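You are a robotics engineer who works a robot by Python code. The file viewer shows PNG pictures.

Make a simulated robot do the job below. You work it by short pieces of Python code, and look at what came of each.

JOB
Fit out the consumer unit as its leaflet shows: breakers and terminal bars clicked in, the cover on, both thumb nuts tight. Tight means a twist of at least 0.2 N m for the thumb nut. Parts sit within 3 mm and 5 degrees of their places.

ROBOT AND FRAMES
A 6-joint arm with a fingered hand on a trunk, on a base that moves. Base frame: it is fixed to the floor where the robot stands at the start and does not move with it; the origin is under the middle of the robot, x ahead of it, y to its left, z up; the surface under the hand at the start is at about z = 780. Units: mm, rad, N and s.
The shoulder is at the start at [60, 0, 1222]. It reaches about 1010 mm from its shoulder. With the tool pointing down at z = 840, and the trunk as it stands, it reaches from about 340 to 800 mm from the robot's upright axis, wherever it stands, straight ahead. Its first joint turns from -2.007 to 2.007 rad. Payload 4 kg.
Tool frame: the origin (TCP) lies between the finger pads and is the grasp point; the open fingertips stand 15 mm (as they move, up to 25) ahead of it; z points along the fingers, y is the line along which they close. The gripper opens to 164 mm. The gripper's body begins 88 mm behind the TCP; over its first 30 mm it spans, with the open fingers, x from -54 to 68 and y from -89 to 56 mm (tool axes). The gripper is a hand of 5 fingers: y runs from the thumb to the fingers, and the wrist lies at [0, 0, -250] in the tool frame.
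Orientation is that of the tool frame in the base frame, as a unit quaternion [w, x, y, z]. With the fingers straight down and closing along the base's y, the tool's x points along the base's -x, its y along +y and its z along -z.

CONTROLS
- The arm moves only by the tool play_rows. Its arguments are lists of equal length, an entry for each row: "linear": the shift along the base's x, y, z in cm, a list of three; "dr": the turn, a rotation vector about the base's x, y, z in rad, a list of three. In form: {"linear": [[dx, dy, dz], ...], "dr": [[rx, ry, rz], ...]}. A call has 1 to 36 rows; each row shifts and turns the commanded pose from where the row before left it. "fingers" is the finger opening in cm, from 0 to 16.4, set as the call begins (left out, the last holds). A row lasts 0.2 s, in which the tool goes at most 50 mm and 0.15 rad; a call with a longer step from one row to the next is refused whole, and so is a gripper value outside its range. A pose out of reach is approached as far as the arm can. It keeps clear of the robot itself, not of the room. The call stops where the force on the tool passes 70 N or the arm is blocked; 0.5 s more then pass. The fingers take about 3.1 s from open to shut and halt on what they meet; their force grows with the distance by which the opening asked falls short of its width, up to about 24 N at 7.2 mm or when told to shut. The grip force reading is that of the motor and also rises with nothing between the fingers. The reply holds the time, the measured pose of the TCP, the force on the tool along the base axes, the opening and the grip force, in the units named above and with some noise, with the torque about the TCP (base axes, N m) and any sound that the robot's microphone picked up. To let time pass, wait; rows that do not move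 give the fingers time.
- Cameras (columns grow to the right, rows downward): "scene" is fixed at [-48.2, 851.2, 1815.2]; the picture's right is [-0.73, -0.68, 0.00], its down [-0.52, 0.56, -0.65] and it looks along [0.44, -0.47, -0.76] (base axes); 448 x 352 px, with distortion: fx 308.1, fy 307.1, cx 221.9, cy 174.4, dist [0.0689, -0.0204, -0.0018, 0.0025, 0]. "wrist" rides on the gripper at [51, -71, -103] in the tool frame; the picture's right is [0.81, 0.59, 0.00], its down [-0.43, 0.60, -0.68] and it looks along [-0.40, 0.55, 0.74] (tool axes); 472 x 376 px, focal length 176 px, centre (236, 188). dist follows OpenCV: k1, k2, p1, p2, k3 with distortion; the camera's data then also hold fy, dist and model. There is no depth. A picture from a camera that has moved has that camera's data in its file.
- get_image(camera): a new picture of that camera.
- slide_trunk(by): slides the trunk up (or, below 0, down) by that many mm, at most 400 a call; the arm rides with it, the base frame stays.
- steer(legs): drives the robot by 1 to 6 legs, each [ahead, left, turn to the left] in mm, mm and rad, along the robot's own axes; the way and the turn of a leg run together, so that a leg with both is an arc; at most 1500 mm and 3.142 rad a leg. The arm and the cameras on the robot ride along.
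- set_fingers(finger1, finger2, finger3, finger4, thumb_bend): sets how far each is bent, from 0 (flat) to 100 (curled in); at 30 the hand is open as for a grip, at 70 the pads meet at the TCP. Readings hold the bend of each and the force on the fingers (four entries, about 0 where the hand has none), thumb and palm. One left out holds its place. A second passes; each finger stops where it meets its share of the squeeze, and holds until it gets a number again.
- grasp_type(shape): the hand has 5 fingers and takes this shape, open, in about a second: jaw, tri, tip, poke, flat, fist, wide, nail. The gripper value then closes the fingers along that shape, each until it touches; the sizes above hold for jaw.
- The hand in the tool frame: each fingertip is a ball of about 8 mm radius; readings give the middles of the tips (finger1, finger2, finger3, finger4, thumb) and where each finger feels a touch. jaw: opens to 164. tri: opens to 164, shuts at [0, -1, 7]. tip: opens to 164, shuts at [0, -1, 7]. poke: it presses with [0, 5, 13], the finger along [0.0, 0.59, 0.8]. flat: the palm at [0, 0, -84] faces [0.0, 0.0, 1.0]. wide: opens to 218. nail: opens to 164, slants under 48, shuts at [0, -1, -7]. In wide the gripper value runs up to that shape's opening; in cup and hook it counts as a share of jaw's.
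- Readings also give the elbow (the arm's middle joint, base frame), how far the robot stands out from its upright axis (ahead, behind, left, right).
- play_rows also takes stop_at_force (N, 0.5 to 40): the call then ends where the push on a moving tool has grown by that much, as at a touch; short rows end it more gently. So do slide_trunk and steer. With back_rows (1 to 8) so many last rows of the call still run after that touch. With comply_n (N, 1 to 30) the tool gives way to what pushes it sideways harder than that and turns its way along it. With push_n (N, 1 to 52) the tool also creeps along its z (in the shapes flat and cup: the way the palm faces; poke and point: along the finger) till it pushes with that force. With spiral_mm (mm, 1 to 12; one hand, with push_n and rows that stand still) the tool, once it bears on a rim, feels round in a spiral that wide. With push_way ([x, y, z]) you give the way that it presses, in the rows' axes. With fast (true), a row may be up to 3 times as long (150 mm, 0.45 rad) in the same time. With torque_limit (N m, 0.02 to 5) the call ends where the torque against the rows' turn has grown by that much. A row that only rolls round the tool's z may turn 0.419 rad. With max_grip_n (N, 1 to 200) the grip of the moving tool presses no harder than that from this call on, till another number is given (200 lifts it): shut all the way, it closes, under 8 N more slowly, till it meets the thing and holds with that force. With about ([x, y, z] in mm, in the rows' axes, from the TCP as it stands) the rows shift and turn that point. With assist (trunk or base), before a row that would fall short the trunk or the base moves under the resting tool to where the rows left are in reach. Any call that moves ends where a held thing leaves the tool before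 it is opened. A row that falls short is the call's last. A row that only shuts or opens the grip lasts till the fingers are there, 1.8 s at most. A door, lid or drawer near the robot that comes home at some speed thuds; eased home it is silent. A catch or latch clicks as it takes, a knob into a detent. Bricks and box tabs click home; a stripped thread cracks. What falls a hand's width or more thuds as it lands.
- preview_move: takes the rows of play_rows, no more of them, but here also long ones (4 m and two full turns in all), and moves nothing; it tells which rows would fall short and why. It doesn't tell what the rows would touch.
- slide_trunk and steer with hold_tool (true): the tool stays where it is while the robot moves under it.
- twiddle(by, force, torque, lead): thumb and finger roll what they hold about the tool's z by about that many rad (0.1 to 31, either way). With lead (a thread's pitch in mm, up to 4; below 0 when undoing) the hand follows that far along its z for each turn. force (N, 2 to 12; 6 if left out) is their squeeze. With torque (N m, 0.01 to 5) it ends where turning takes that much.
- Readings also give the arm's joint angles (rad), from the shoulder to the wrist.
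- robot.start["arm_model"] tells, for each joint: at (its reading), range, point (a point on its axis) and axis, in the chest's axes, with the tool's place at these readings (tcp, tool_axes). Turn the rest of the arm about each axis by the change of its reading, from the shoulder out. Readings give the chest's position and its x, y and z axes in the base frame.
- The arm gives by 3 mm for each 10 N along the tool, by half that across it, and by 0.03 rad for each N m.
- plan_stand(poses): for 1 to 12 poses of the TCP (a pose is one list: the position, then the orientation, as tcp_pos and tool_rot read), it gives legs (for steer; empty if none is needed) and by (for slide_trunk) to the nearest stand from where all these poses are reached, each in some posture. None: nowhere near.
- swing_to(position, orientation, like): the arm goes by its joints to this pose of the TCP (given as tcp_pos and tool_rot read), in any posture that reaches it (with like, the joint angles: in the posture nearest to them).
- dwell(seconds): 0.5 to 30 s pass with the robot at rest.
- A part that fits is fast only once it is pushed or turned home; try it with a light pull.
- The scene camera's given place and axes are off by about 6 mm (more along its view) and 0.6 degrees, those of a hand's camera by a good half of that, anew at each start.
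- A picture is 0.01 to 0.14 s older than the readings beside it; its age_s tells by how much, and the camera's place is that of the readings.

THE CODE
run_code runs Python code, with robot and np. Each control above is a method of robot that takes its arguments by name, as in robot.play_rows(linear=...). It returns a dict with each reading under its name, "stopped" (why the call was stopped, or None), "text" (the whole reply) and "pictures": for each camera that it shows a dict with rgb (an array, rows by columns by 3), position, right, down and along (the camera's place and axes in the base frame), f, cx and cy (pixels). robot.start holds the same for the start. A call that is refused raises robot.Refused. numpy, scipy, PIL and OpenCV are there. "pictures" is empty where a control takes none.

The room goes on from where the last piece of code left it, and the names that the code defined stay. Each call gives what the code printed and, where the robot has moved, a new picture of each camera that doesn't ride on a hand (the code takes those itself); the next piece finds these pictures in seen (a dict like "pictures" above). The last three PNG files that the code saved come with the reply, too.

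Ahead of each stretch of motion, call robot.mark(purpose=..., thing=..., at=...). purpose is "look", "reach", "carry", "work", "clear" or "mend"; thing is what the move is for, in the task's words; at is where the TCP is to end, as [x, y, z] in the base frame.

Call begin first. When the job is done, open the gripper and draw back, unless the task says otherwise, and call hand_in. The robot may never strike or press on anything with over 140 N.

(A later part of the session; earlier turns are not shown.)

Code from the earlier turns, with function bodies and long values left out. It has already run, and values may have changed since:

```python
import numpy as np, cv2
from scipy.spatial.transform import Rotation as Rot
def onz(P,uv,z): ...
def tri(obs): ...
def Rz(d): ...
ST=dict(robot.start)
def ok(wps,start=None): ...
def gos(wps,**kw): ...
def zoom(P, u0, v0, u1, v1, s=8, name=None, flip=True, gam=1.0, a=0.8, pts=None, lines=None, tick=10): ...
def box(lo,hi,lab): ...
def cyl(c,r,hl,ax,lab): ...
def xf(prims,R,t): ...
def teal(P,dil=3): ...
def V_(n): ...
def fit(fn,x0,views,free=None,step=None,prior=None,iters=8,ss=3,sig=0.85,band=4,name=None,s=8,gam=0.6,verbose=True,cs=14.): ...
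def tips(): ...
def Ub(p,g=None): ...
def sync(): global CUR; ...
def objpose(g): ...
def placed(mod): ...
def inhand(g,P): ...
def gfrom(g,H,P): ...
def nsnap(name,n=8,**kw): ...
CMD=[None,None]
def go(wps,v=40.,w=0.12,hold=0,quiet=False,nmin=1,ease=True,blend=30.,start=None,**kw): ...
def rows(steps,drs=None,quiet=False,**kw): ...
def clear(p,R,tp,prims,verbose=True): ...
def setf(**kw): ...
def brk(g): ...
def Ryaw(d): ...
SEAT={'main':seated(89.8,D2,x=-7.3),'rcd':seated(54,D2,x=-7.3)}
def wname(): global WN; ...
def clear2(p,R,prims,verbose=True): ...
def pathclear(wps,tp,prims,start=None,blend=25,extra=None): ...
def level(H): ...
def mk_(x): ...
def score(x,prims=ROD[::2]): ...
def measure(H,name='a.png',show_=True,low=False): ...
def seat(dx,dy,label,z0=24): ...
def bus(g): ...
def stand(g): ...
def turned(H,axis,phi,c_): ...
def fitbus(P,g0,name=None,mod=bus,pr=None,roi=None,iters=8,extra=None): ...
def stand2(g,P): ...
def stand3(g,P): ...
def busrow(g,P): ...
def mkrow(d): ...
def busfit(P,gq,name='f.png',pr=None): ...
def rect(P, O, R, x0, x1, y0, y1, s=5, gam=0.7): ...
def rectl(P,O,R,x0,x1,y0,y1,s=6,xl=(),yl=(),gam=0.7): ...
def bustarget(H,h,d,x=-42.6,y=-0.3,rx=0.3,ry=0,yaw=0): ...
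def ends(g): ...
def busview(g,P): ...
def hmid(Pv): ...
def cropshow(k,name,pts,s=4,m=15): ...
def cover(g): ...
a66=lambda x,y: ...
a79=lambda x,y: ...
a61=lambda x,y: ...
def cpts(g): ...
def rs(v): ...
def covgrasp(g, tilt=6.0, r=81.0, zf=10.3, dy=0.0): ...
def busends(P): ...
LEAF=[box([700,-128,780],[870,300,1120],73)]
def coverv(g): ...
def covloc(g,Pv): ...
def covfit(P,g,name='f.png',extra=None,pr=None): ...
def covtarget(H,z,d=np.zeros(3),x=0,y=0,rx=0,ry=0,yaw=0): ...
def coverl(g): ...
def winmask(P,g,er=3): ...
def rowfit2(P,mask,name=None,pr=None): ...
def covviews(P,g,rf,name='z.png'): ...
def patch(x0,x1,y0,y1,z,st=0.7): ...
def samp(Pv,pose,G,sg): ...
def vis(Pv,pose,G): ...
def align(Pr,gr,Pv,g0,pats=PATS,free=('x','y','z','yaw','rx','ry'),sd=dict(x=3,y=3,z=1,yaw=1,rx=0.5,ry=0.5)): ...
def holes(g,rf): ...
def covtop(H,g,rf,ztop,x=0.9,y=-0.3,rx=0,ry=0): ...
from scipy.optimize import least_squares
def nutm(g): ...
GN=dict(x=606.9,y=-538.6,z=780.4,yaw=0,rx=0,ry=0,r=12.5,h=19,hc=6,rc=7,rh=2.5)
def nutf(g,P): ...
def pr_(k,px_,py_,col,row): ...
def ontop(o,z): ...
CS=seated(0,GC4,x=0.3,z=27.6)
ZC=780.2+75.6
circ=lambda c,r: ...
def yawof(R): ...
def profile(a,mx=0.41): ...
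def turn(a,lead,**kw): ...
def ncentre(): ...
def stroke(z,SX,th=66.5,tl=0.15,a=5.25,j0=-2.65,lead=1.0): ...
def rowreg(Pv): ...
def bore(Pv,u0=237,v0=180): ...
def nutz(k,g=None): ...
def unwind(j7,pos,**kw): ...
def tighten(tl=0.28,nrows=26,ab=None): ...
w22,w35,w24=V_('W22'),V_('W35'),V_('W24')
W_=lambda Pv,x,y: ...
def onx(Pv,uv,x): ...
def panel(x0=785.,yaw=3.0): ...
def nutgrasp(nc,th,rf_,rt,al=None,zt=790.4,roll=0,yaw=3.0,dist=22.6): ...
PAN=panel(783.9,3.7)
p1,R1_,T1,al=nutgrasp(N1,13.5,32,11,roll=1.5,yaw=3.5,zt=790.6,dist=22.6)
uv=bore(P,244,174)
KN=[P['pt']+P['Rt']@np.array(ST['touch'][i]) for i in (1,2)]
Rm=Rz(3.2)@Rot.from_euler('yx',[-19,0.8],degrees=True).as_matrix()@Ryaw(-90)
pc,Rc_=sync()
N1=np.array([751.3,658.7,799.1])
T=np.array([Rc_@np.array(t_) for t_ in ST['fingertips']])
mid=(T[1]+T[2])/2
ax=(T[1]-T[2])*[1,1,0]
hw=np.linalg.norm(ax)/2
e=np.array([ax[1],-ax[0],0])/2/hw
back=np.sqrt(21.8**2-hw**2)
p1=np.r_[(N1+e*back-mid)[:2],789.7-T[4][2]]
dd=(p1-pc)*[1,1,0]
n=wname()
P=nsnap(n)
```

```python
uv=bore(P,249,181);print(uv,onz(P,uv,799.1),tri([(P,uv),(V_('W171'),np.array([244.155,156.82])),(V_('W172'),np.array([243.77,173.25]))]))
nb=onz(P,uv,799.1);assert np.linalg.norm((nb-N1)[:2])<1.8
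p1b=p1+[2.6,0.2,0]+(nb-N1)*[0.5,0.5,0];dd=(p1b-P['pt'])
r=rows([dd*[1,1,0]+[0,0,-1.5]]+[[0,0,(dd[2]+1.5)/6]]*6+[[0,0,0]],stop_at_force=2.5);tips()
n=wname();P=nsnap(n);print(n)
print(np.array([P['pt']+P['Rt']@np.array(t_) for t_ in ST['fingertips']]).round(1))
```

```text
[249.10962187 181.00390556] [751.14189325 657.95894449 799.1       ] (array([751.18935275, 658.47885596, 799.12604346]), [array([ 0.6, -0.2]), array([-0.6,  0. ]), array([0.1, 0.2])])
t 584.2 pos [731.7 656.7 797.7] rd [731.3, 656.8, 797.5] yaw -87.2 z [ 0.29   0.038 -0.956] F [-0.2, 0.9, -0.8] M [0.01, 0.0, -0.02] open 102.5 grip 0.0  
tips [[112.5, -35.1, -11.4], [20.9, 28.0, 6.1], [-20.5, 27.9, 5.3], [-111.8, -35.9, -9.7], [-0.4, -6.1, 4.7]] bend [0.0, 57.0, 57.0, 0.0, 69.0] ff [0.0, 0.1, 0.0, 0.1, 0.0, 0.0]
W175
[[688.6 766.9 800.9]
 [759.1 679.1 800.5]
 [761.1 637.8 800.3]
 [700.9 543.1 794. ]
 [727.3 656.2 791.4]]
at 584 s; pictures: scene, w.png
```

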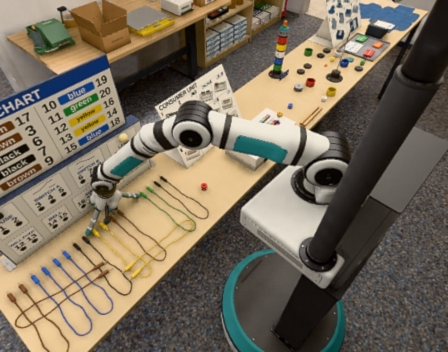

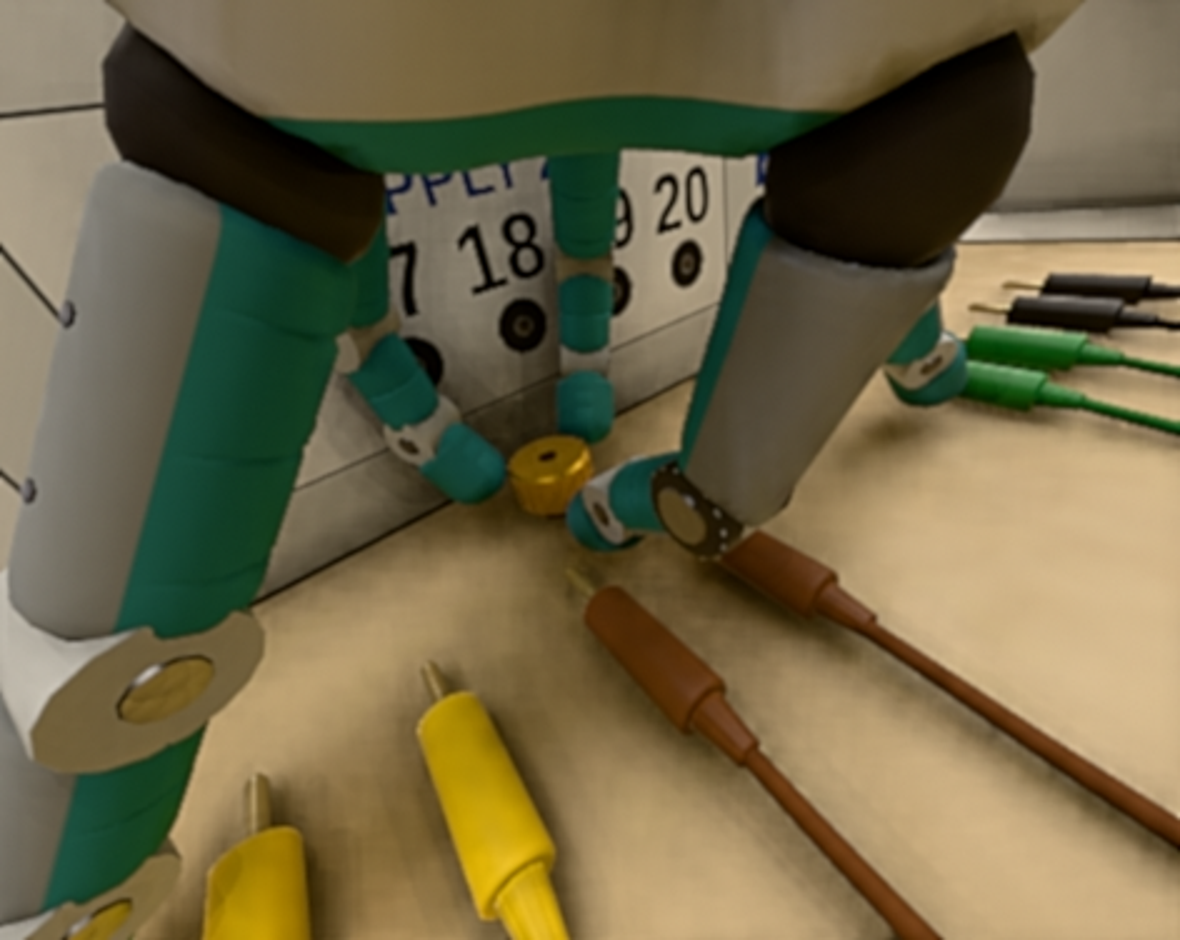

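```python
r=rows([[0.8,0.3,-1.0],[0,0,-1.0],[0,0,-1.0],[0,0,0],[0,0,0]],stop_at_force=2);tips()
pc,Rc_=sync();print(np.array([pc+Rc_@np.array(t_) for t_ in ST['fingertips']]).round(1))
setf(finger2=66,finger3=66)
n=wname();P=nsnap(n);print(n)
print(np.array([P['pt']+P['Rt']@np.array(t_) for t_ in ST['fingertips']]).round(1),[None if not t_ else (P['pt']+P['Rt']@np.array(t_)).round(1) for t_ in ST.get('touch',[])])
```

```text
t 585.4 pos [734.1 657.8 795.4] rd [733.9, 658.1, 794.9] yaw -87.2 z [ 0.289  0.038 -0.957] F [0.8, -0.1, 0.4] M [-0.01, 0.01, 0.0] open 102.9 grip 1.2 STOP stopped in row 3: the force on the tool changed by as much as was asked; the commanded pose now lies on the row's line, as far along as the tool got
   > touch: [-, -, -, -, [-4.9, -5.5, 13.7]]
   > stopped in row 3: the force on the tool changed by as much as was asked; the commanded pose now lies on the row's line, as far along as the tool got
tips [[112.5, -35.1, -11.4], [20.9, 28.0, 6.1], [-20.5, 27.9, 5.3], [-111.8, -35.9, -9.7], [0.0, -5.0, 4.2]] bend [0.0, 57.0, 57.0, 0.0, 71.0] ff [0.1, 0.1, 0.0, 0.1, 1.4, 0.0]
[[690.9 768.  798.7]
 [761.4 680.2 798.2]
 [763.4 638.8 798. ]
 [703.2 544.1 791.7]
 [730.5 657.7 789.9]]
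t 586.7 pos [733.2 657.5 797. ] rd [733.1, 658.2, 796.5] yaw -87.2 z [ 0.293  0.037 -0.955] F [1.2, 1.2, 3.6] M [0.04, -0.01, -0.04] open 102.3 grip 1.9  
   > mean force: [0.58, 0.5, 2.64]
   > touch: [-, [11.6, 19.3, 8.0], [-10.5, 19.8, 7.8], -, [-5.1, -8.2, 15.3]]
tips [[112.5, -35.1, -11.4], [18.5, 25.0, 9.5], [-16.9, 22.8, 8.6], [-111.8, -35.9, -9.7], [0.8, -6.8, 5.9]] bend [0.0, 59.0, 59.0, 0.0, 70.0] ff [0.0, 1.2, 1.4, 0.0, 2.2, 0.0]
W176
[[690.1 767.8 800. ]
 [758.8 677.5 795.7]
 [758.4 642.  795.2]
 [702.3 543.9 793.3]
 [728.4 658.2 789.4]] [None, array([753.3, 670.3, 795.3]), array([755. , 648.3, 795.2]), None, array([730.2, 652.6, 779.9])]
at 587 s; pictures: scene, w.png
```

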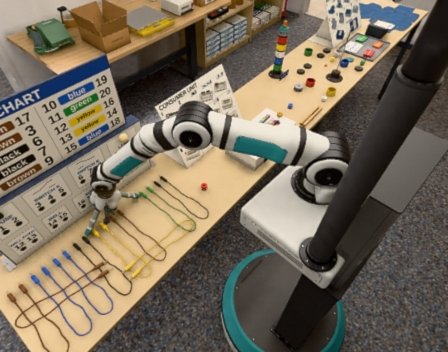

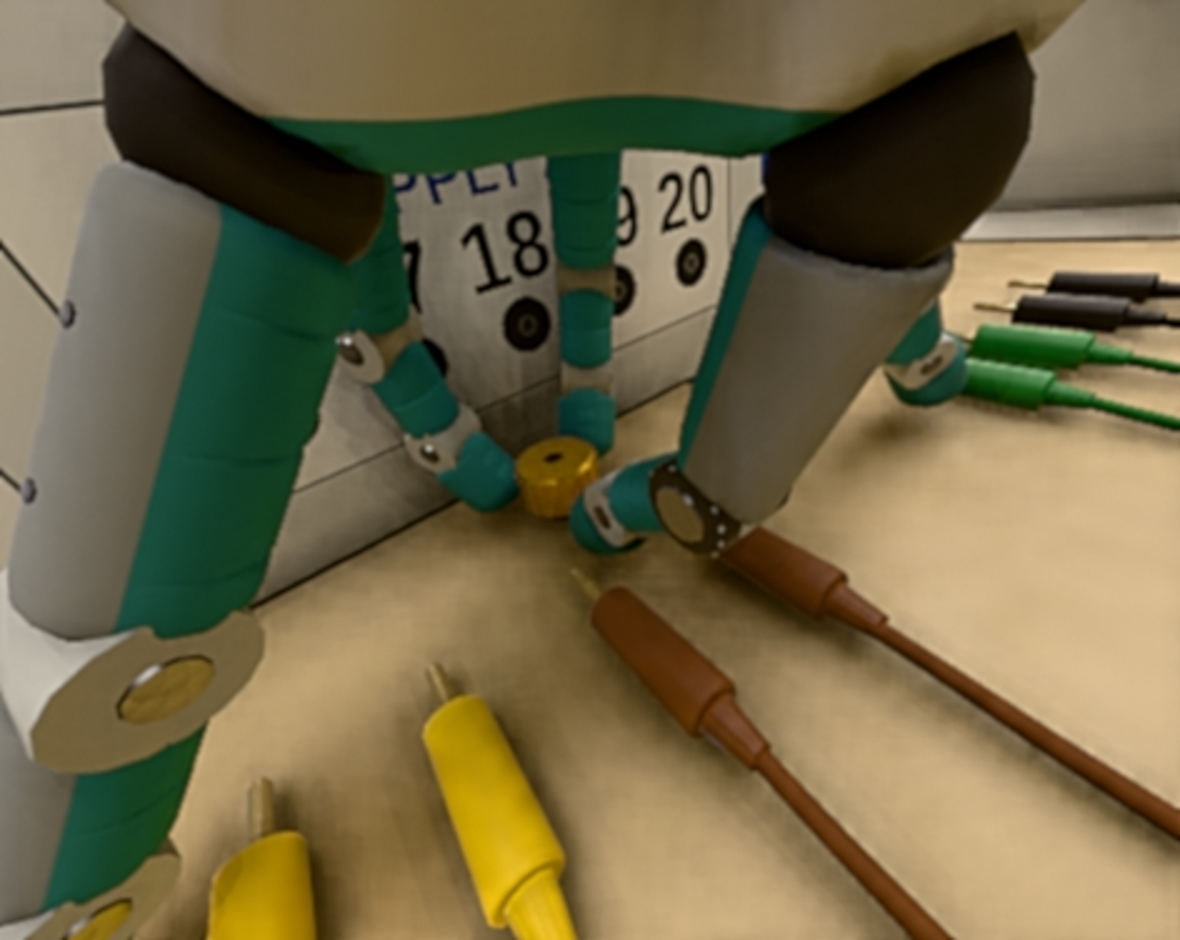

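```python
setf(finger2=73,finger3=73)
r=rows([[0,0,0.5]]+[[0,0,0]]*3);tips()
n=wname();P=nsnap(n);print(n)
def wtips(P): print(np.array([P['pt']+P['Rt']@np.array(t_) for t_ in ST['fingertips']]).round(1)[[1,2,4]],[None if not t_ else (P['pt']+P['Rt']@np.array(t_)).round(1) for t_ in ST.get('touch',[])])
wtips(P)
```

```text
t 587.7 pos [732.7 657.4 796.9] rd [732.6, 658.1, 796.4] yaw -87.2 z [ 0.293  0.037 -0.956] F [0.2, -0.5, 3.4] M [0.03, -0.06, -0.04] open 103.0 grip 2.7  
   > mean force: [1.11, 0.34, 3.32]
   > touch: [-, [11.9, 18.4, 8.7], [-10.5, 19.9, 9.9], -, [-4.0, -5.4, 13.7]]
tips [[112.5, -35.1, -11.4], [17.5, 23.0, 9.8], [-15.9, 23.3, 10.9], [-111.8, -35.9, -9.7], [0.8, -6.8, 5.9]] bend [0.0, 59.0, 59.0, 0.0, 70.0] ff [0.0, 1.3, 1.8, 0.0, 2.4, 0.0]
t 588.6 pos [732.8 657.4 796.9] rd [732.7, 658.1, 796.4] yaw -87.2 z [ 0.293  0.037 -0.956] F [0.6, 0.0, 3.5] M [-0.02, -0.03, -0.04] open 103.0 grip 2.9  
   > mean force: [0.2, 0.22, 3.31]
   > touch: [-, [11.8, 19.2, 9.2], [-9.2, 19.6, 10.7], -, [-4.6, -5.1, 14.3]]
tips [[112.5, -35.1, -11.4], [17.8, 22.5, 9.7], [-15.9, 23.3, 10.9], [-111.8, -35.9, -9.7], [0.8, -6.8, 5.9]] bend [0.0, 59.0, 59.0, 0.0, 70.0] ff [0.1, 1.3, 2.0, 0.0, 2.4, 0.1]
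W177
[[756.1 676.6 794.6]
 [759.1 643.  793. ]
 [728.  658.1 789.3]] [None, array([753.2, 670.4, 794. ]), array([755.1, 649.6, 792.3]), None, array([732.4, 653.1, 781.6])]
at 589 s; pictures: scene, w.png
```

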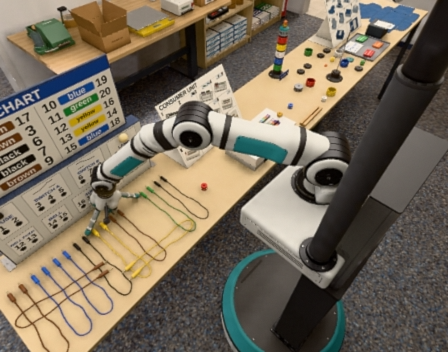

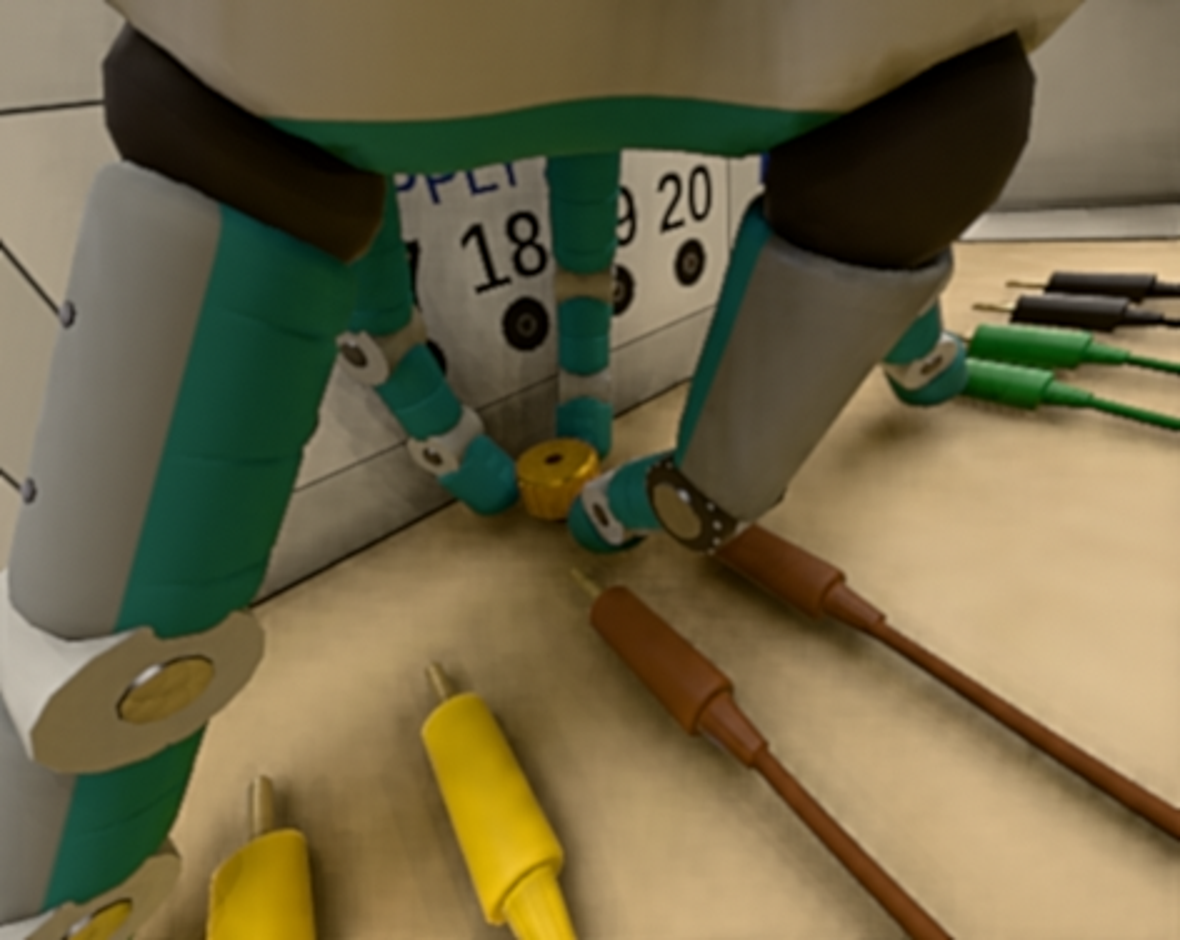

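```python
r=rows([[0,0,0.7]],max_grip_n=200)
setf(finger2=73,finger3=73)
n=wname();P=nsnap(n);print(n);wtips(P)
```

```text
t 589.2 pos [733.5 657.6 795. ] rd [733.2, 658.3, 794.8] yaw -87.1 z [ 0.29   0.037 -0.956] F [1.4, -0.1, 1.2] M [-0.01, -0.06, 0.03] open 102.9 grip 1.7  
   > touch: [-, [12.3, 20.4, 8.8], [-10.7, 20.4, 9.7], -, [-0.4, 0.4, 7.1]]
t 590.4 pos [733.6 657.7 796.8] rd [733.9, 658.2, 796.8] yaw -87.2 z [ 0.292  0.037 -0.956] F [0.8, -0.3, 3.1] M [-0.01, -0.03, 0.0] open 102.6 grip 4.3  
   > mean force: [0.59, -0.43, 2.9]
   > touch: [-, [12.1, 17.8, 10.9], [-10.3, 18.0, 10.8], -, [-0.3, -1.6, 8.5]]
tips [[112.5, -35.1, -11.4], [17.0, 21.4, 12.4], [-15.6, 20.1, 11.6], [-111.8, -35.9, -9.7], [0.4, -6.9, 5.9]] bend [0.0, 59.0, 59.0, 0.0, 70.0] ff [0.1, 2.5, 3.7, 0.1, 2.3, 0.0]
W178
[[756.8 676.1 791.6]
 [757.1 643.5 791.3]
 [728.7 658.  789.2]] [None, array([753.1, 671. , 791.9]), array([754.5, 648.6, 791.6]), None, array([734.6, 657.6, 788.2])]
at 590 s; pictures: scene, w.png
```

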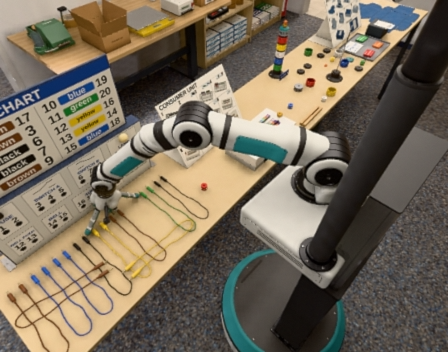

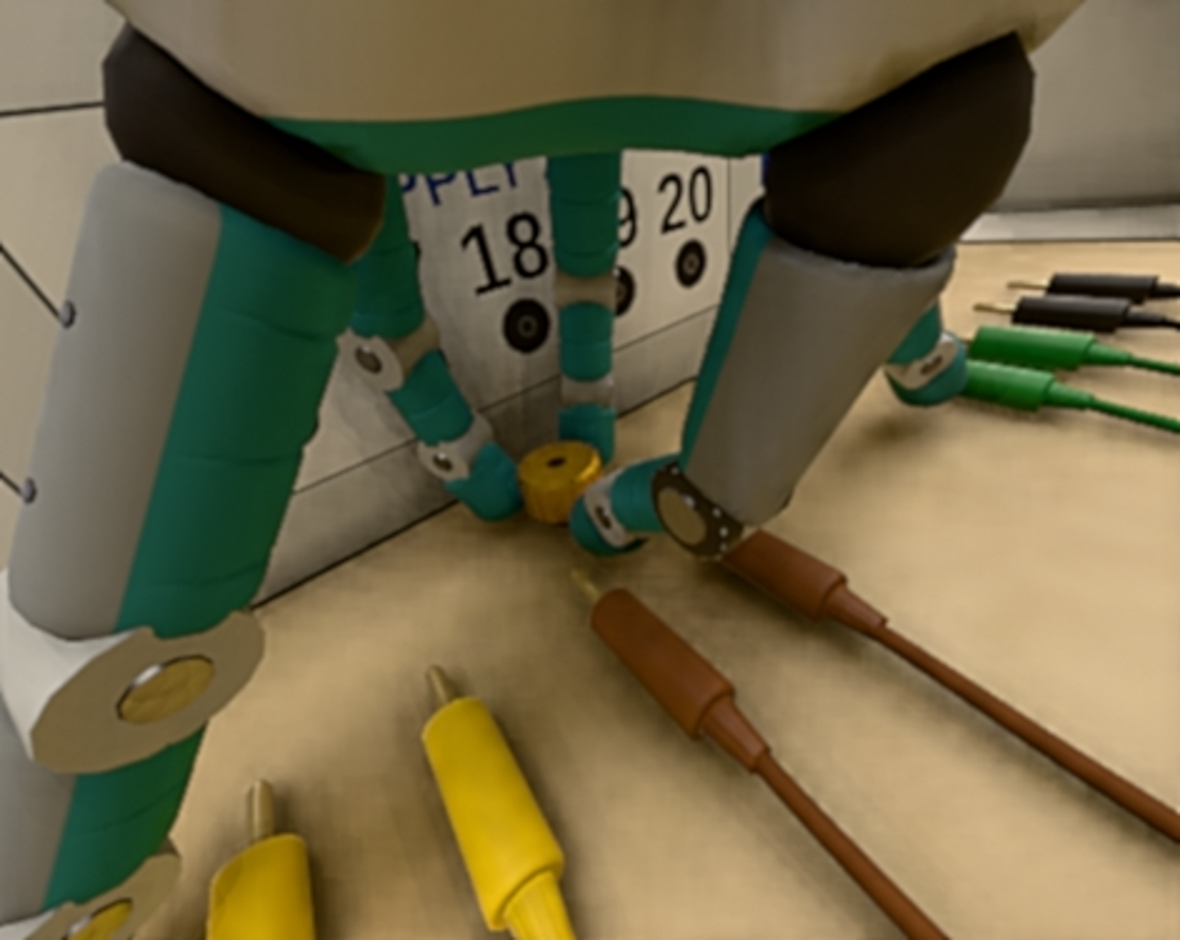

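```python
robot.mark(purpose='carry',thing='second thumb nut',at=[536,84,882])
r=rows([[0,0,2],[-0.5,0,4],[-2,0,6],[-4,0,7],[-4,0,5],[0,0,0],[0,0,0],[0,0,0]]);tips()
n=wname();P=nsnap(n);print(n);wtips(P)
zoom(P,222,150,284,212,14,'z.png',gam=0.8)
```

```text
t 592.1 pos [722.9 657.1 819.6] rd [722.0, 657.3, 820.4] yaw -87.1 z [ 0.288  0.038 -0.957] F [0.1, 0.2, -0.3] M [0.02, 0.03, -0.01] open 103.0 grip 5.3  
   > mean force: [0.15, 0.09, -0.44]
   > touch: [-, [12.1, 17.6, 10.7], [-9.9, 18.5, 11.5], -, [-0.4, 0.3, 8.2]]
tips [[112.5, -35.1, -11.4], [17.0, 21.4, 12.4], [-15.1, 20.9, 12.2], [-111.8, -35.9, -9.7], [0.4, -6.1, 5.9]] bend [0.0, 59.0, 59.0, 0.0, 70.0] ff [0.1, 2.8, 3.5, 0.0, 3.6, 0.0]
W179
[[745.9 675.6 814.3]
 [747.2 643.5 813.7]
 [718.7 657.5 812.2]] [None, array([742.1, 670.5, 814.8]), array([744.4, 648.6, 813.8]), None, array([725.5, 657.1, 811.9])]
at 592 s; pictures: scene, w.png, z.png
```

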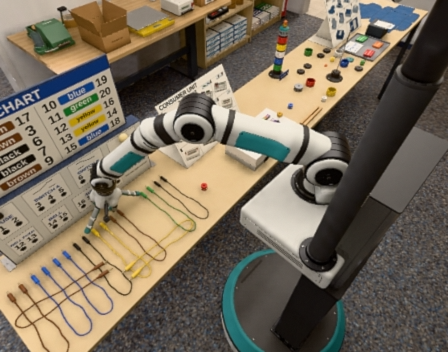

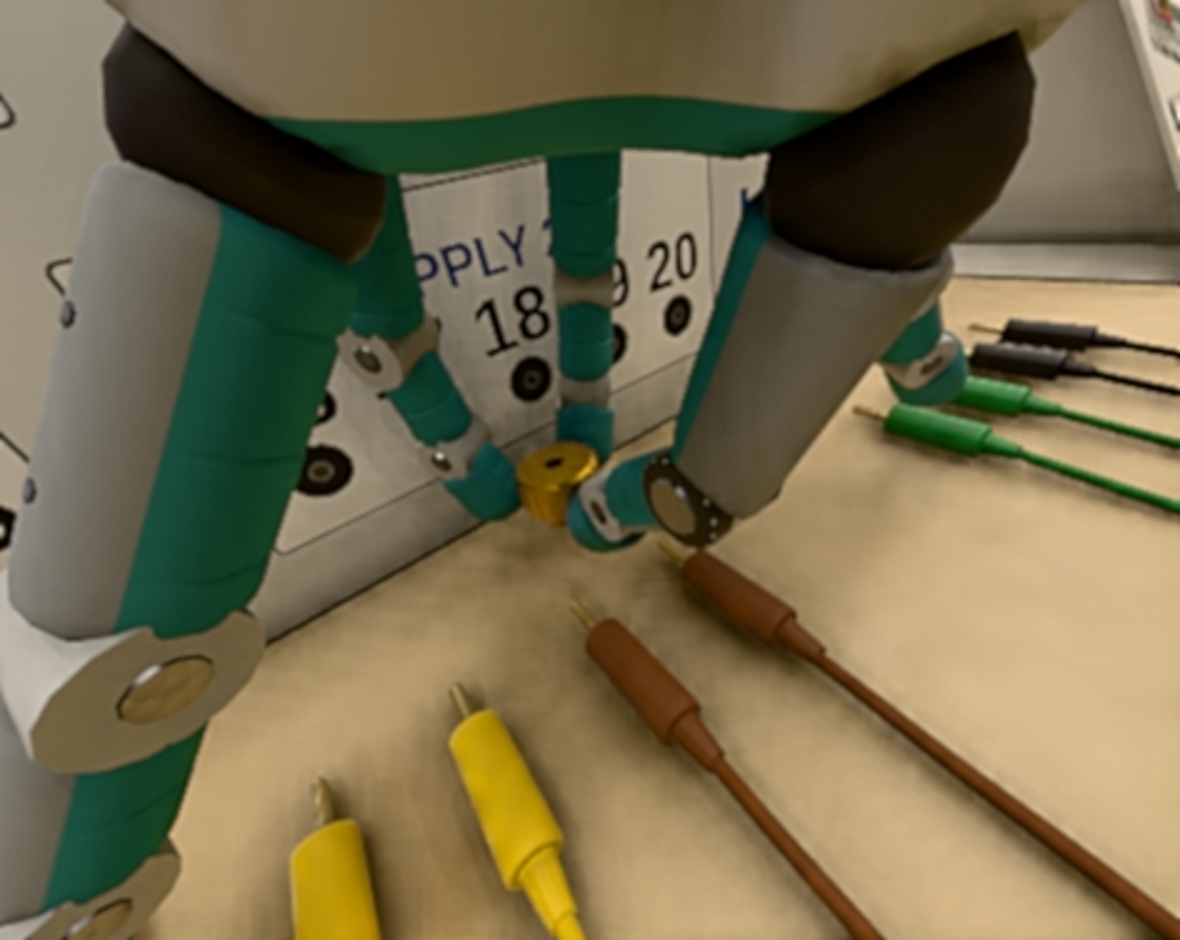

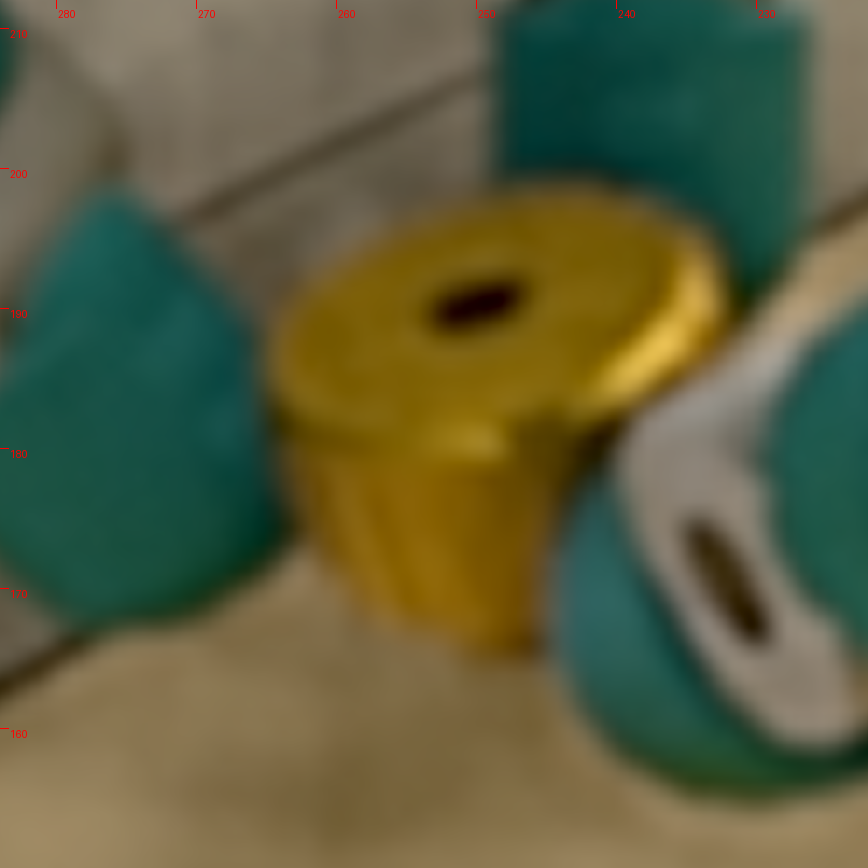

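```python
def nutm2(g):
    return [cyl([0,0,(g['h']-1.5+g['hc'])/2],g['r']+0.3,(g['h']-1.5-g['hc'])/2,2,1),cyl([0,0,g['h']-0.75],g['r']-0.6,0.75,2,4),cyl([0,0,g['hc']/2],g['rc'],g['hc']/2,2,2),cyl([0,0,g['h']],g['rh'],0.05,2,3)]
def nutfit(P,g,name=None,free=('x','y','z','rx','ry'),pr=None,mod=nutm2):
    Q=dict(P);Q['hand']=cv2.dilate(teal(P,0).astype(np.uint8),np.ones((2,2),np.uint8))>0
    rgb=P['rgb'].astype(float);grey=(np.abs(rgb[...,0]-rgb[...,2])<0.27*rgb[...,0])&P['hand'];Q['hand']|=grey
    return fit(placed(mod),g,[(Q,None)],free=list(free),prior=pr or {'z':0.3},step={'rx':1.5,'ry':1.5},iters=9,ss=3,gam=0.8,name=name)
GNs=dict(GN,h=19.0,r=12.6,hc=6.5)
P175=V_('W175');ga=nutfit(P175,dict(GNs,x=751.2,y=658.5,z=780.1),None);
P178=V_('W178');gb=nutfit(P178,dict(GNs,x=748.2,y=658.8,z=780.1),None)
gc=nutfit(P,gfrom(gb,inhand(gb,P178),P),'f.png')
tw=np.array([P['pt']+P['Rt']@np.array(ST['touch'][i]) for i in (1,2,4)]);tt=np.array([P['pt']+P['Rt']@np.array(ST['fingertips'][i]) for i in (1,2,4)])
for Q_ in (tw,tt): print(least_squares(lambda v:np.hypot(Q_[:,0]-v[0],Q_[:,1]-v[1])-v[2],[738,659,13]).x.round(1))
p_,R_=objpose(gc);print('axis at z=10',(p_+R_@[0,0,10]).round(1))
```

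```text
x=751.35(0.31) y=658.45(0.23) z=780.41(0.19) rx=0.63(0.75) ry=-0.18(0.56) rms 5.3
x=746.60(0.36) y=660.13(0.29) z=780.43(0.22) rx=3.53(1.08) ry=-2.04(0.83) rms 5.0
x=733.72(0.38) y=659.93(0.20) z=803.50(0.22) rx=2.28(0.63) ry=5.19(0.70) rms 5.3
[737.7 658.9  12.3]
[737.2 659.2  18.6]
axis at z=10 [734.6 659.5 813.5]
at 592 s; pictures: f.png
```

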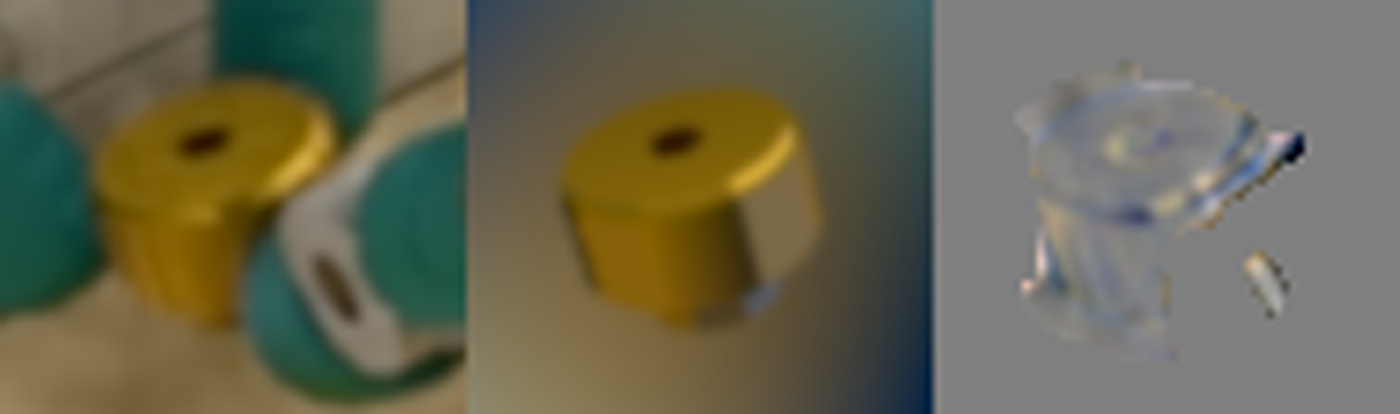

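```python
def nutmid(g,P):
    p_,R_=objpose(g);return xf(nutm2(g),R_,p_-R_@[0,0,11])
def nutpose(P,g,name='f.png'):
    s=P['st'];tw=np.array([P['pt']+P['Rt']@np.array(s['touch'][i]) for i in (1,2,4)]);tt=np.array([P['pt']+P['Rt']@np.array(s['fingertips'][i]) for i in (1,2,4)])
    c=np.mean([least_squares(lambda v:np.hypot(Q_[:,0]-v[0],Q_[:,1]-v[1])-v[2],[*Q_.mean(0)[:2],13]).x[:2] for Q_ in (tw,tt)],0);print('contact centre',c.round(1),tw[:,2].round(1))
    Q=dict(P);Q['hand']=cv2.dilate(teal(P,0).astype(np.uint8),np.ones((2,2),np.uint8))>0
    rgb=P['rgb'].astype(float);Q['hand']|=(np.abs(rgb[...,0]-rgb[...,2])<0.27*rgb[...,0])&P['hand']
    return fit(nutmid,g,[(Q,None)],free=['x','y','z','rx','ry'],prior={'x':(c[0],0.25),'y':(c[1],0.25)},step={'rx':1.5,'ry':1.5},iters=9,ss=3,gam=0.8,name=name)
gd=nutpose(P,dict(gc,x=736.8,y=659.1,z=812.8))
HM=inhand(gd,P);print(HM[0].round(1),HM[1][:,2].round(3))
STUD2=Ub([0.8,141.5,86.5])
def nuttool(H,mid,yaw):
    # tool pose that stands the nut upright with its mid point at mid
    ax=H[1][:,2];R0=Ryaw(yaw);a=R0@ax;rv=np.cross(a,[0,0,1.]);R=Rot.from_rotvec(rv/np.linalg.norm(rv)*np.arccos(a[2])).as_matrix()@R0
    return np.array(mid)-R@H[0],R
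ob3=placed(cover)(CS,None)+LEAF+sum([placed(brk)(SEAT[k],None) for k in SEAT],[])+[box([400,-300,700],[900,1000,780.4],99)]
T=np.array(ST['fingertips'])
for yaw in (-60,-87,-110,-130,-150,-170,-190):
    p,R=nuttool(HM,Ub([0.8,141.5,75.6+5.2+11]),yaw);print(yaw,p.round(),R[:,2].round(2),end=' ');clear(p,R,T,ob3)
```

```text
contact centre [737.5 659.1] [814.8 813.8 811.9]
x=737.46(0.19) y=658.91(0.11) z=812.84(0.18) rx=4.18(0.76) ry=3.71(0.65) rms 5.3
[ 0.8 12.1 10.8] [-0.054  0.347 -0.936]
-60 [524.  76. 878.] [ 0.33  0.13 -0.94] f1 48.2(lab1 link0) | f2 9.2(lab1 link0) | f3 11.0(lab1 link0) | f4 12.3(lab4 link0) | th 6.7(lab1 link0)
-87 [522.  83. 878.] [ 0.35 -0.04 -0.94] f1 75.6(lab1 link1) | f2 9.2(lab1 link0) | f3 11.0(lab1 link0) | f4 17.0(lab1 link0) | th 6.7(lab1 link0)
-110 [523.  89. 878.] [ 0.31 -0.17 -0.94] f1 82.0(lab99 link0) | f2 9.2(lab1 link0) | f3 11.0(lab1 link0) | f4 17.9(lab1 link0) | th 6.7(lab1 link0)
-130 [525.  93. 878.] [ 0.23 -0.26 -0.94] f1 82.0(lab99 link0) | f2 9.2(lab1 link0) | f3 11.0(lab1 link0) | f4 30.4(lab1 link0) | th 6.7(lab1 link0)
-150 [529.  97. 878.] [ 0.13 -0.33 -0.94] f1 70.3(lab1 link0) | f2 9.2(lab1 link0) | f3 11.0(lab1 link0) | f4 37.0(lab1 link0) | th 6.7(lab1 link0)
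-170 [534.  99. 878.] [ 0.01 -0.35 -0.94] f1 43.1(lab1 link0) | f2 9.2(lab1 link0) | f3 11.0(lab1 link0) | f4 37.0(lab1 link0) | th 6.7(lab1 link0)
-190 [539.  99. 878.] [-0.11 -0.33 -0.94] f1 30.3(lab1 link0) | f2 9.2(lab1 link0) | f3 11.0(lab1 link0) | f4 56.8(lab1 link0) | th 6.7(lab1 link0)
at 592 s; pictures: f.png
```

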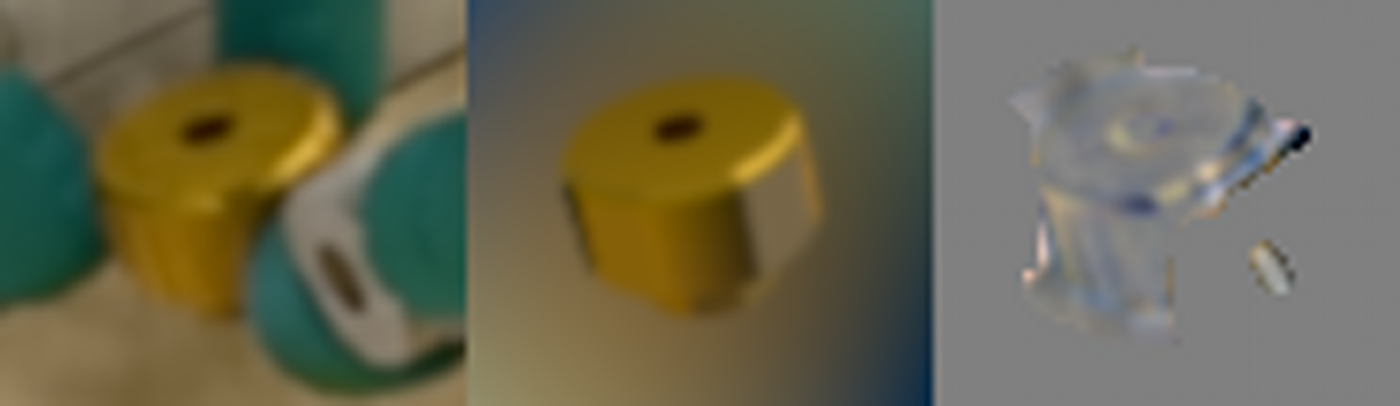

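```python
HM=inhand(dict(gd,rx=2.5,ry=3.7),P)
ph,Rh=nuttool(HM,STUD2+[0,0,11+22],-92)
pc,Rc_=sync()
wps=[(pc+[-45,-20,55],Rc_),(np.array([560,400,925.]),Rh),(ph+[0,40,14],Rh),(ph,Rh)]
c=pathclear(wps,T,ob3[:-1]+PAN+[cyl(Ub([0.8,141.5,81]),3,6,2,14)])
if c>5:
    r=gos(wps,v=32,w=0.05,hold=2);tips();print(ST['joint angles'])
    n=wname();P=nsnap(n);print(n)
    zoom(P,215,125,280,210,11,'z.png',gam=1.0,lines=[circ([STUD2[0],STUD2[1],ZC],3.6),circ(STUD2,2.5)])
```

```text
worst fingers at [721. 657. 821.] f1 90.6(lab90 link0) | f2 24.0(lab90 link1) | f3 24.9(lab90 link1) | f4 92.6(lab90 link0) | th 58.7(lab90 link0)
worst body at [721. 657. 821.] {'cam': (np.float64(140.0), 90), 'palm': (np.float64(28.6), 90), 'wrist': (np.float64(64.2), 90)}
PREVIEW: would fall short: row 8, 9 (row 8: joint 4 at its end (1 is at the shoulder); short by 63.0 mm and 0.017 rad; another posture of the arm reaches the last pose; with assist the robot looks for a place from which the rows are in reach)
Traceback (most recent call last):
  File "code280", line 8, in <module>
    r=gos(wps,v=32,w=0.05,hold=2);tips();print(ST['joint angles'])
  File "code11", line 8, in gos
    assert ok(wps); return go(wps,**kw)
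           ~~^^^^^
AssertionError
at 592 s; pictures: scene
```

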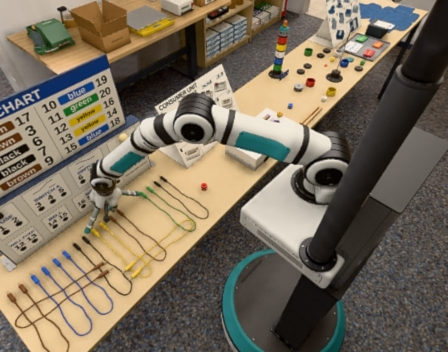

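```python
for yaw in (-92,-75,-60):
    ph,Rh=nuttool(HM,STUD2+[0,0,11+22],yaw);_,Rmid=nuttool(HM,STUD2,-88)
    wps=[(pc+[-45,-20,55],Rc_),(np.array([625,400,912.]),Rmid),(np.array([600,230,918.]),Rh),(ph+[18,22,10],Rh),(ph,Rh)]
    print(yaw,ph.round(),ok(wps+[(ph-[0,0,28],Rh)]),pathclear(wps,T,ob3[:-1]+[cyl(Ub([0.8,141.5,81]),3,6,2,14)]))
```

```text
worst fingers at [522.  84. 906.] f1 97.0(lab1 link0) | f2 29.3(lab14 link0) | f3 29.8(lab14 link0) | f4 41.3(lab1 link0) | th 26.5(lab14 link0)
worst body at [613. 315. 915.] {'cam': (np.float64(180.5), 73), 'palm': (np.float64(61.1), 73), 'wrist': (np.float64(99.6), 73)}
-92 [522.  84. 906.] True 26.5
worst fingers at [524.  81. 907.] f1 85.4(lab1 link0) | f2 31.2(lab14 link0) | f3 30.6(lab14 link0) | f4 31.0(lab3 link0) | th 26.5(lab14 link0)
worst body at [613. 321. 915.] {'cam': (np.float64(182.5), 73), 'palm': (np.float64(60.3), 73), 'wrist': (np.float64(98.5), 73)}
-75 [523.  79. 906.] True 26.5
worst fingers at [526.  78. 907.] f1 68.6(lab1 link0) | f2 31.0(lab14 link0) | f3 30.8(lab14 link0) | f4 35.6(lab3 link0) | th 26.3(lab14 link0)
worst body at [614. 324. 915.] {'cam': (np.float64(182.8), 73), 'palm': (np.float64(59.2), 73), 'wrist': (np.float64(96.9), 73)}
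-60 [524.  76. 906.] True 26.3
at 592 s; pictures: scene
```

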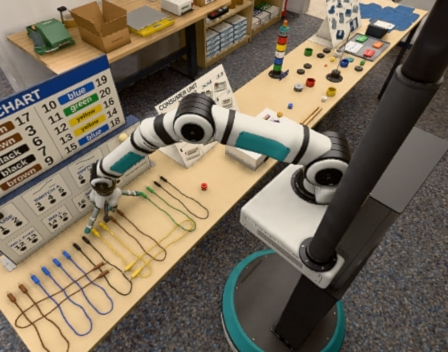

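```python
ph,Rh=nuttool(HM,STUD2+[0,0,11+22],-92)
wps=[(pc+[-45,-20,55],Rc_),(np.array([625,400,912.]),Rmid),(np.array([600,230,918.]),Rh),(ph+[18,22,10],Rh),(ph,Rh)]
r=gos(wps,v=32,w=0.05,hold=2);tips();print(ST['joint angles'])
n=wname();P=nsnap(n);print(n)
zoom(P,215,125,280,210,11,'z.png',gam=1.0,lines=[circ([STUD2[0],STUD2[1],ZC],3.6),circ(STUD2,2.5)])
```

```text
t 597.8 pos [521.8  83.1 907.3] rd [521.9, 83.2, 906.8] yaw -91.7 z [ 0.353 -0.036 -0.935] F [0.8, 0.6, 0.2] M [-0.02, -0.01, 0.0] open 103.0 grip 4.7  
   > mean force: [0.01, -0.31, -0.51]
   > touch: [-, [11.9, 18.2, 10.9], [-10.9, 19.6, 10.8], -, [0.3, -0.8, 7.4]]
tips [[112.5, -35.1, -11.4], [17.0, 21.4, 12.4], [-15.1, 20.9, 12.2], [-111.8, -35.9, -9.7], [0.4, -6.1, 5.9]] bend [0.0, 59.0, 59.0, 0.0, 70.0] ff [0.1, 2.8, 3.3, 0.0, 3.3, 0.0]
[0.489, 0.473, 0.0, 2.384, -1.18, -0.145, 0.747]
W180
at 598 s; pictures: scene, w.png, z.png
```

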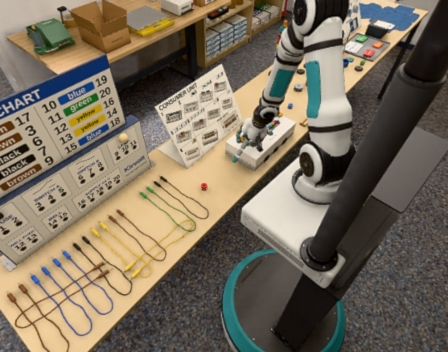

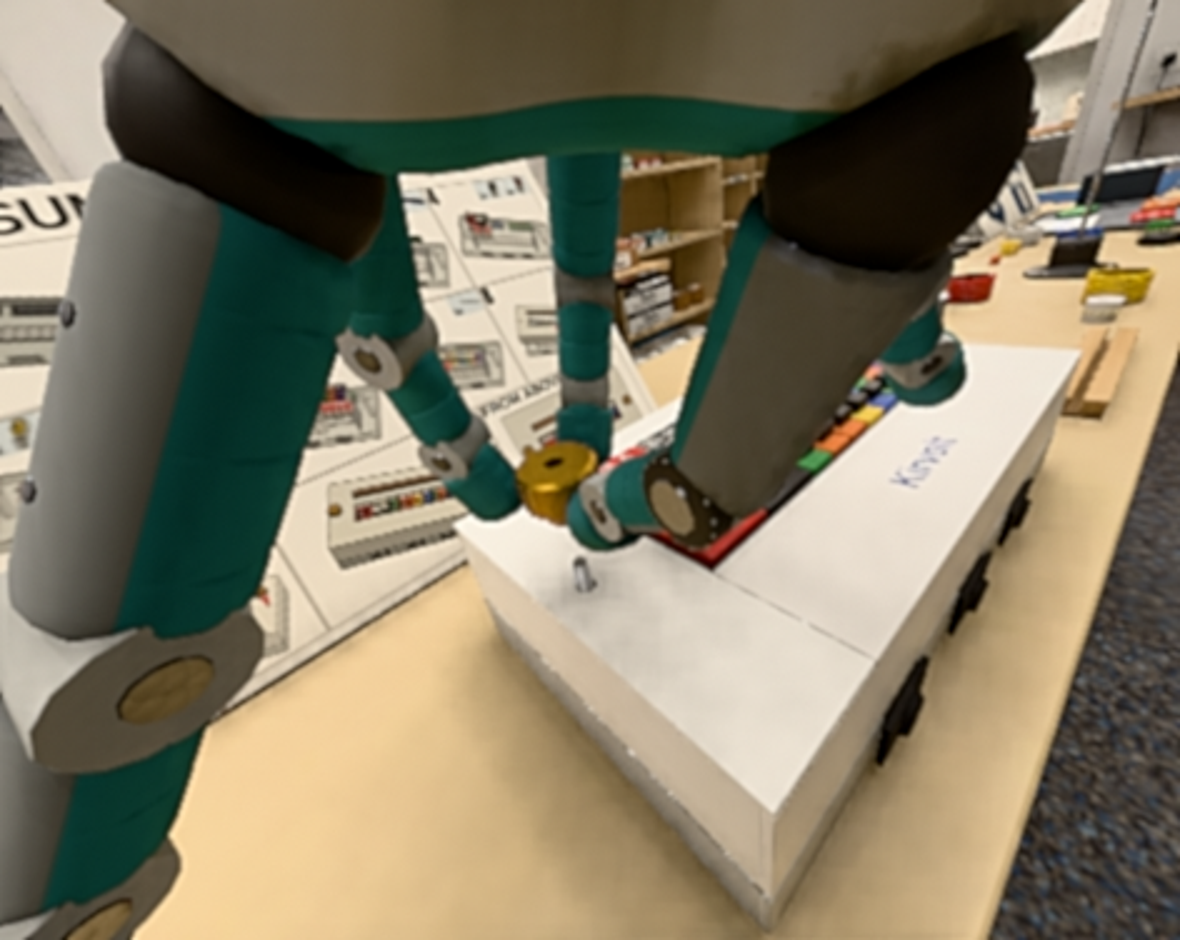

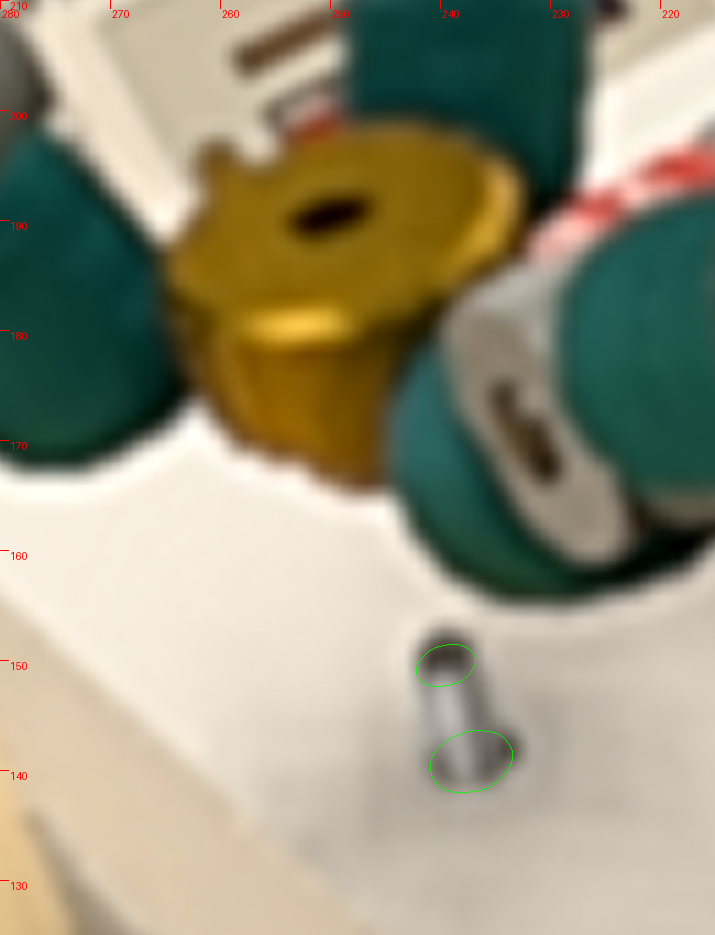

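```python
g0_=gfrom(gd,HM,P);print({k:round(float(g0_[k]),1) for k in('x','y','z','rx','ry','yaw')})
p_,R_=objpose(g0_);ax=R_[:,2];g0_=dict(g0_,yaw=0,rx=-np.degrees(ax[1]),ry=np.degrees(ax[0]))
ge=nutpose(P,g0_)
sb2=onz(P,(237.1,140.9),ZC);print('stud foot',sb2,'tip',onz(P,(239.4,150.6),ZC+12))
p_,R_=objpose(ge);print('nut bottom',(p_-R_@[0,0,11]).round(2),'top',(p_+R_@[0,0,8]).round(2))
tc=lambda c,r,R_:[c+R_@[r*np.cos(a),r*np.sin(a),0] for a in np.linspace(0,2*np.pi,33)]
zoom(P,226,160,272,204,20,'z.png',gam=0.8,lines=[tc(p_+R_@[0,0,8],12.0,R_),tc(p_+R_@[0,0,8],2.8,R_),tc(p_+R_@[0,0,-4.5],12.9,R_),tc(p_+R_@[0,0,-11],7.5,R_)])
```

```text
{'x': 536.9, 'y': 83.2, 'z': 901.5, 'rx': 0.1, 'ry': -0.3, 'yaw': -5.5}
contact centre [536.8  83. ] [903.2 904.4 900.1]
x=536.61(0.16) y=83.08(0.08) z=902.09(0.11) rx=-2.66(0.52) ry=-2.28(0.57) rms 7.5
stud foot [537.13667635  83.69939019 855.8       ] tip [537.07375731  83.44500281 867.8       ]
nut bottom [537.05  82.57 891.11] top [536.29  83.45 910.07]
at 598 s; pictures: f.png, z.png
```

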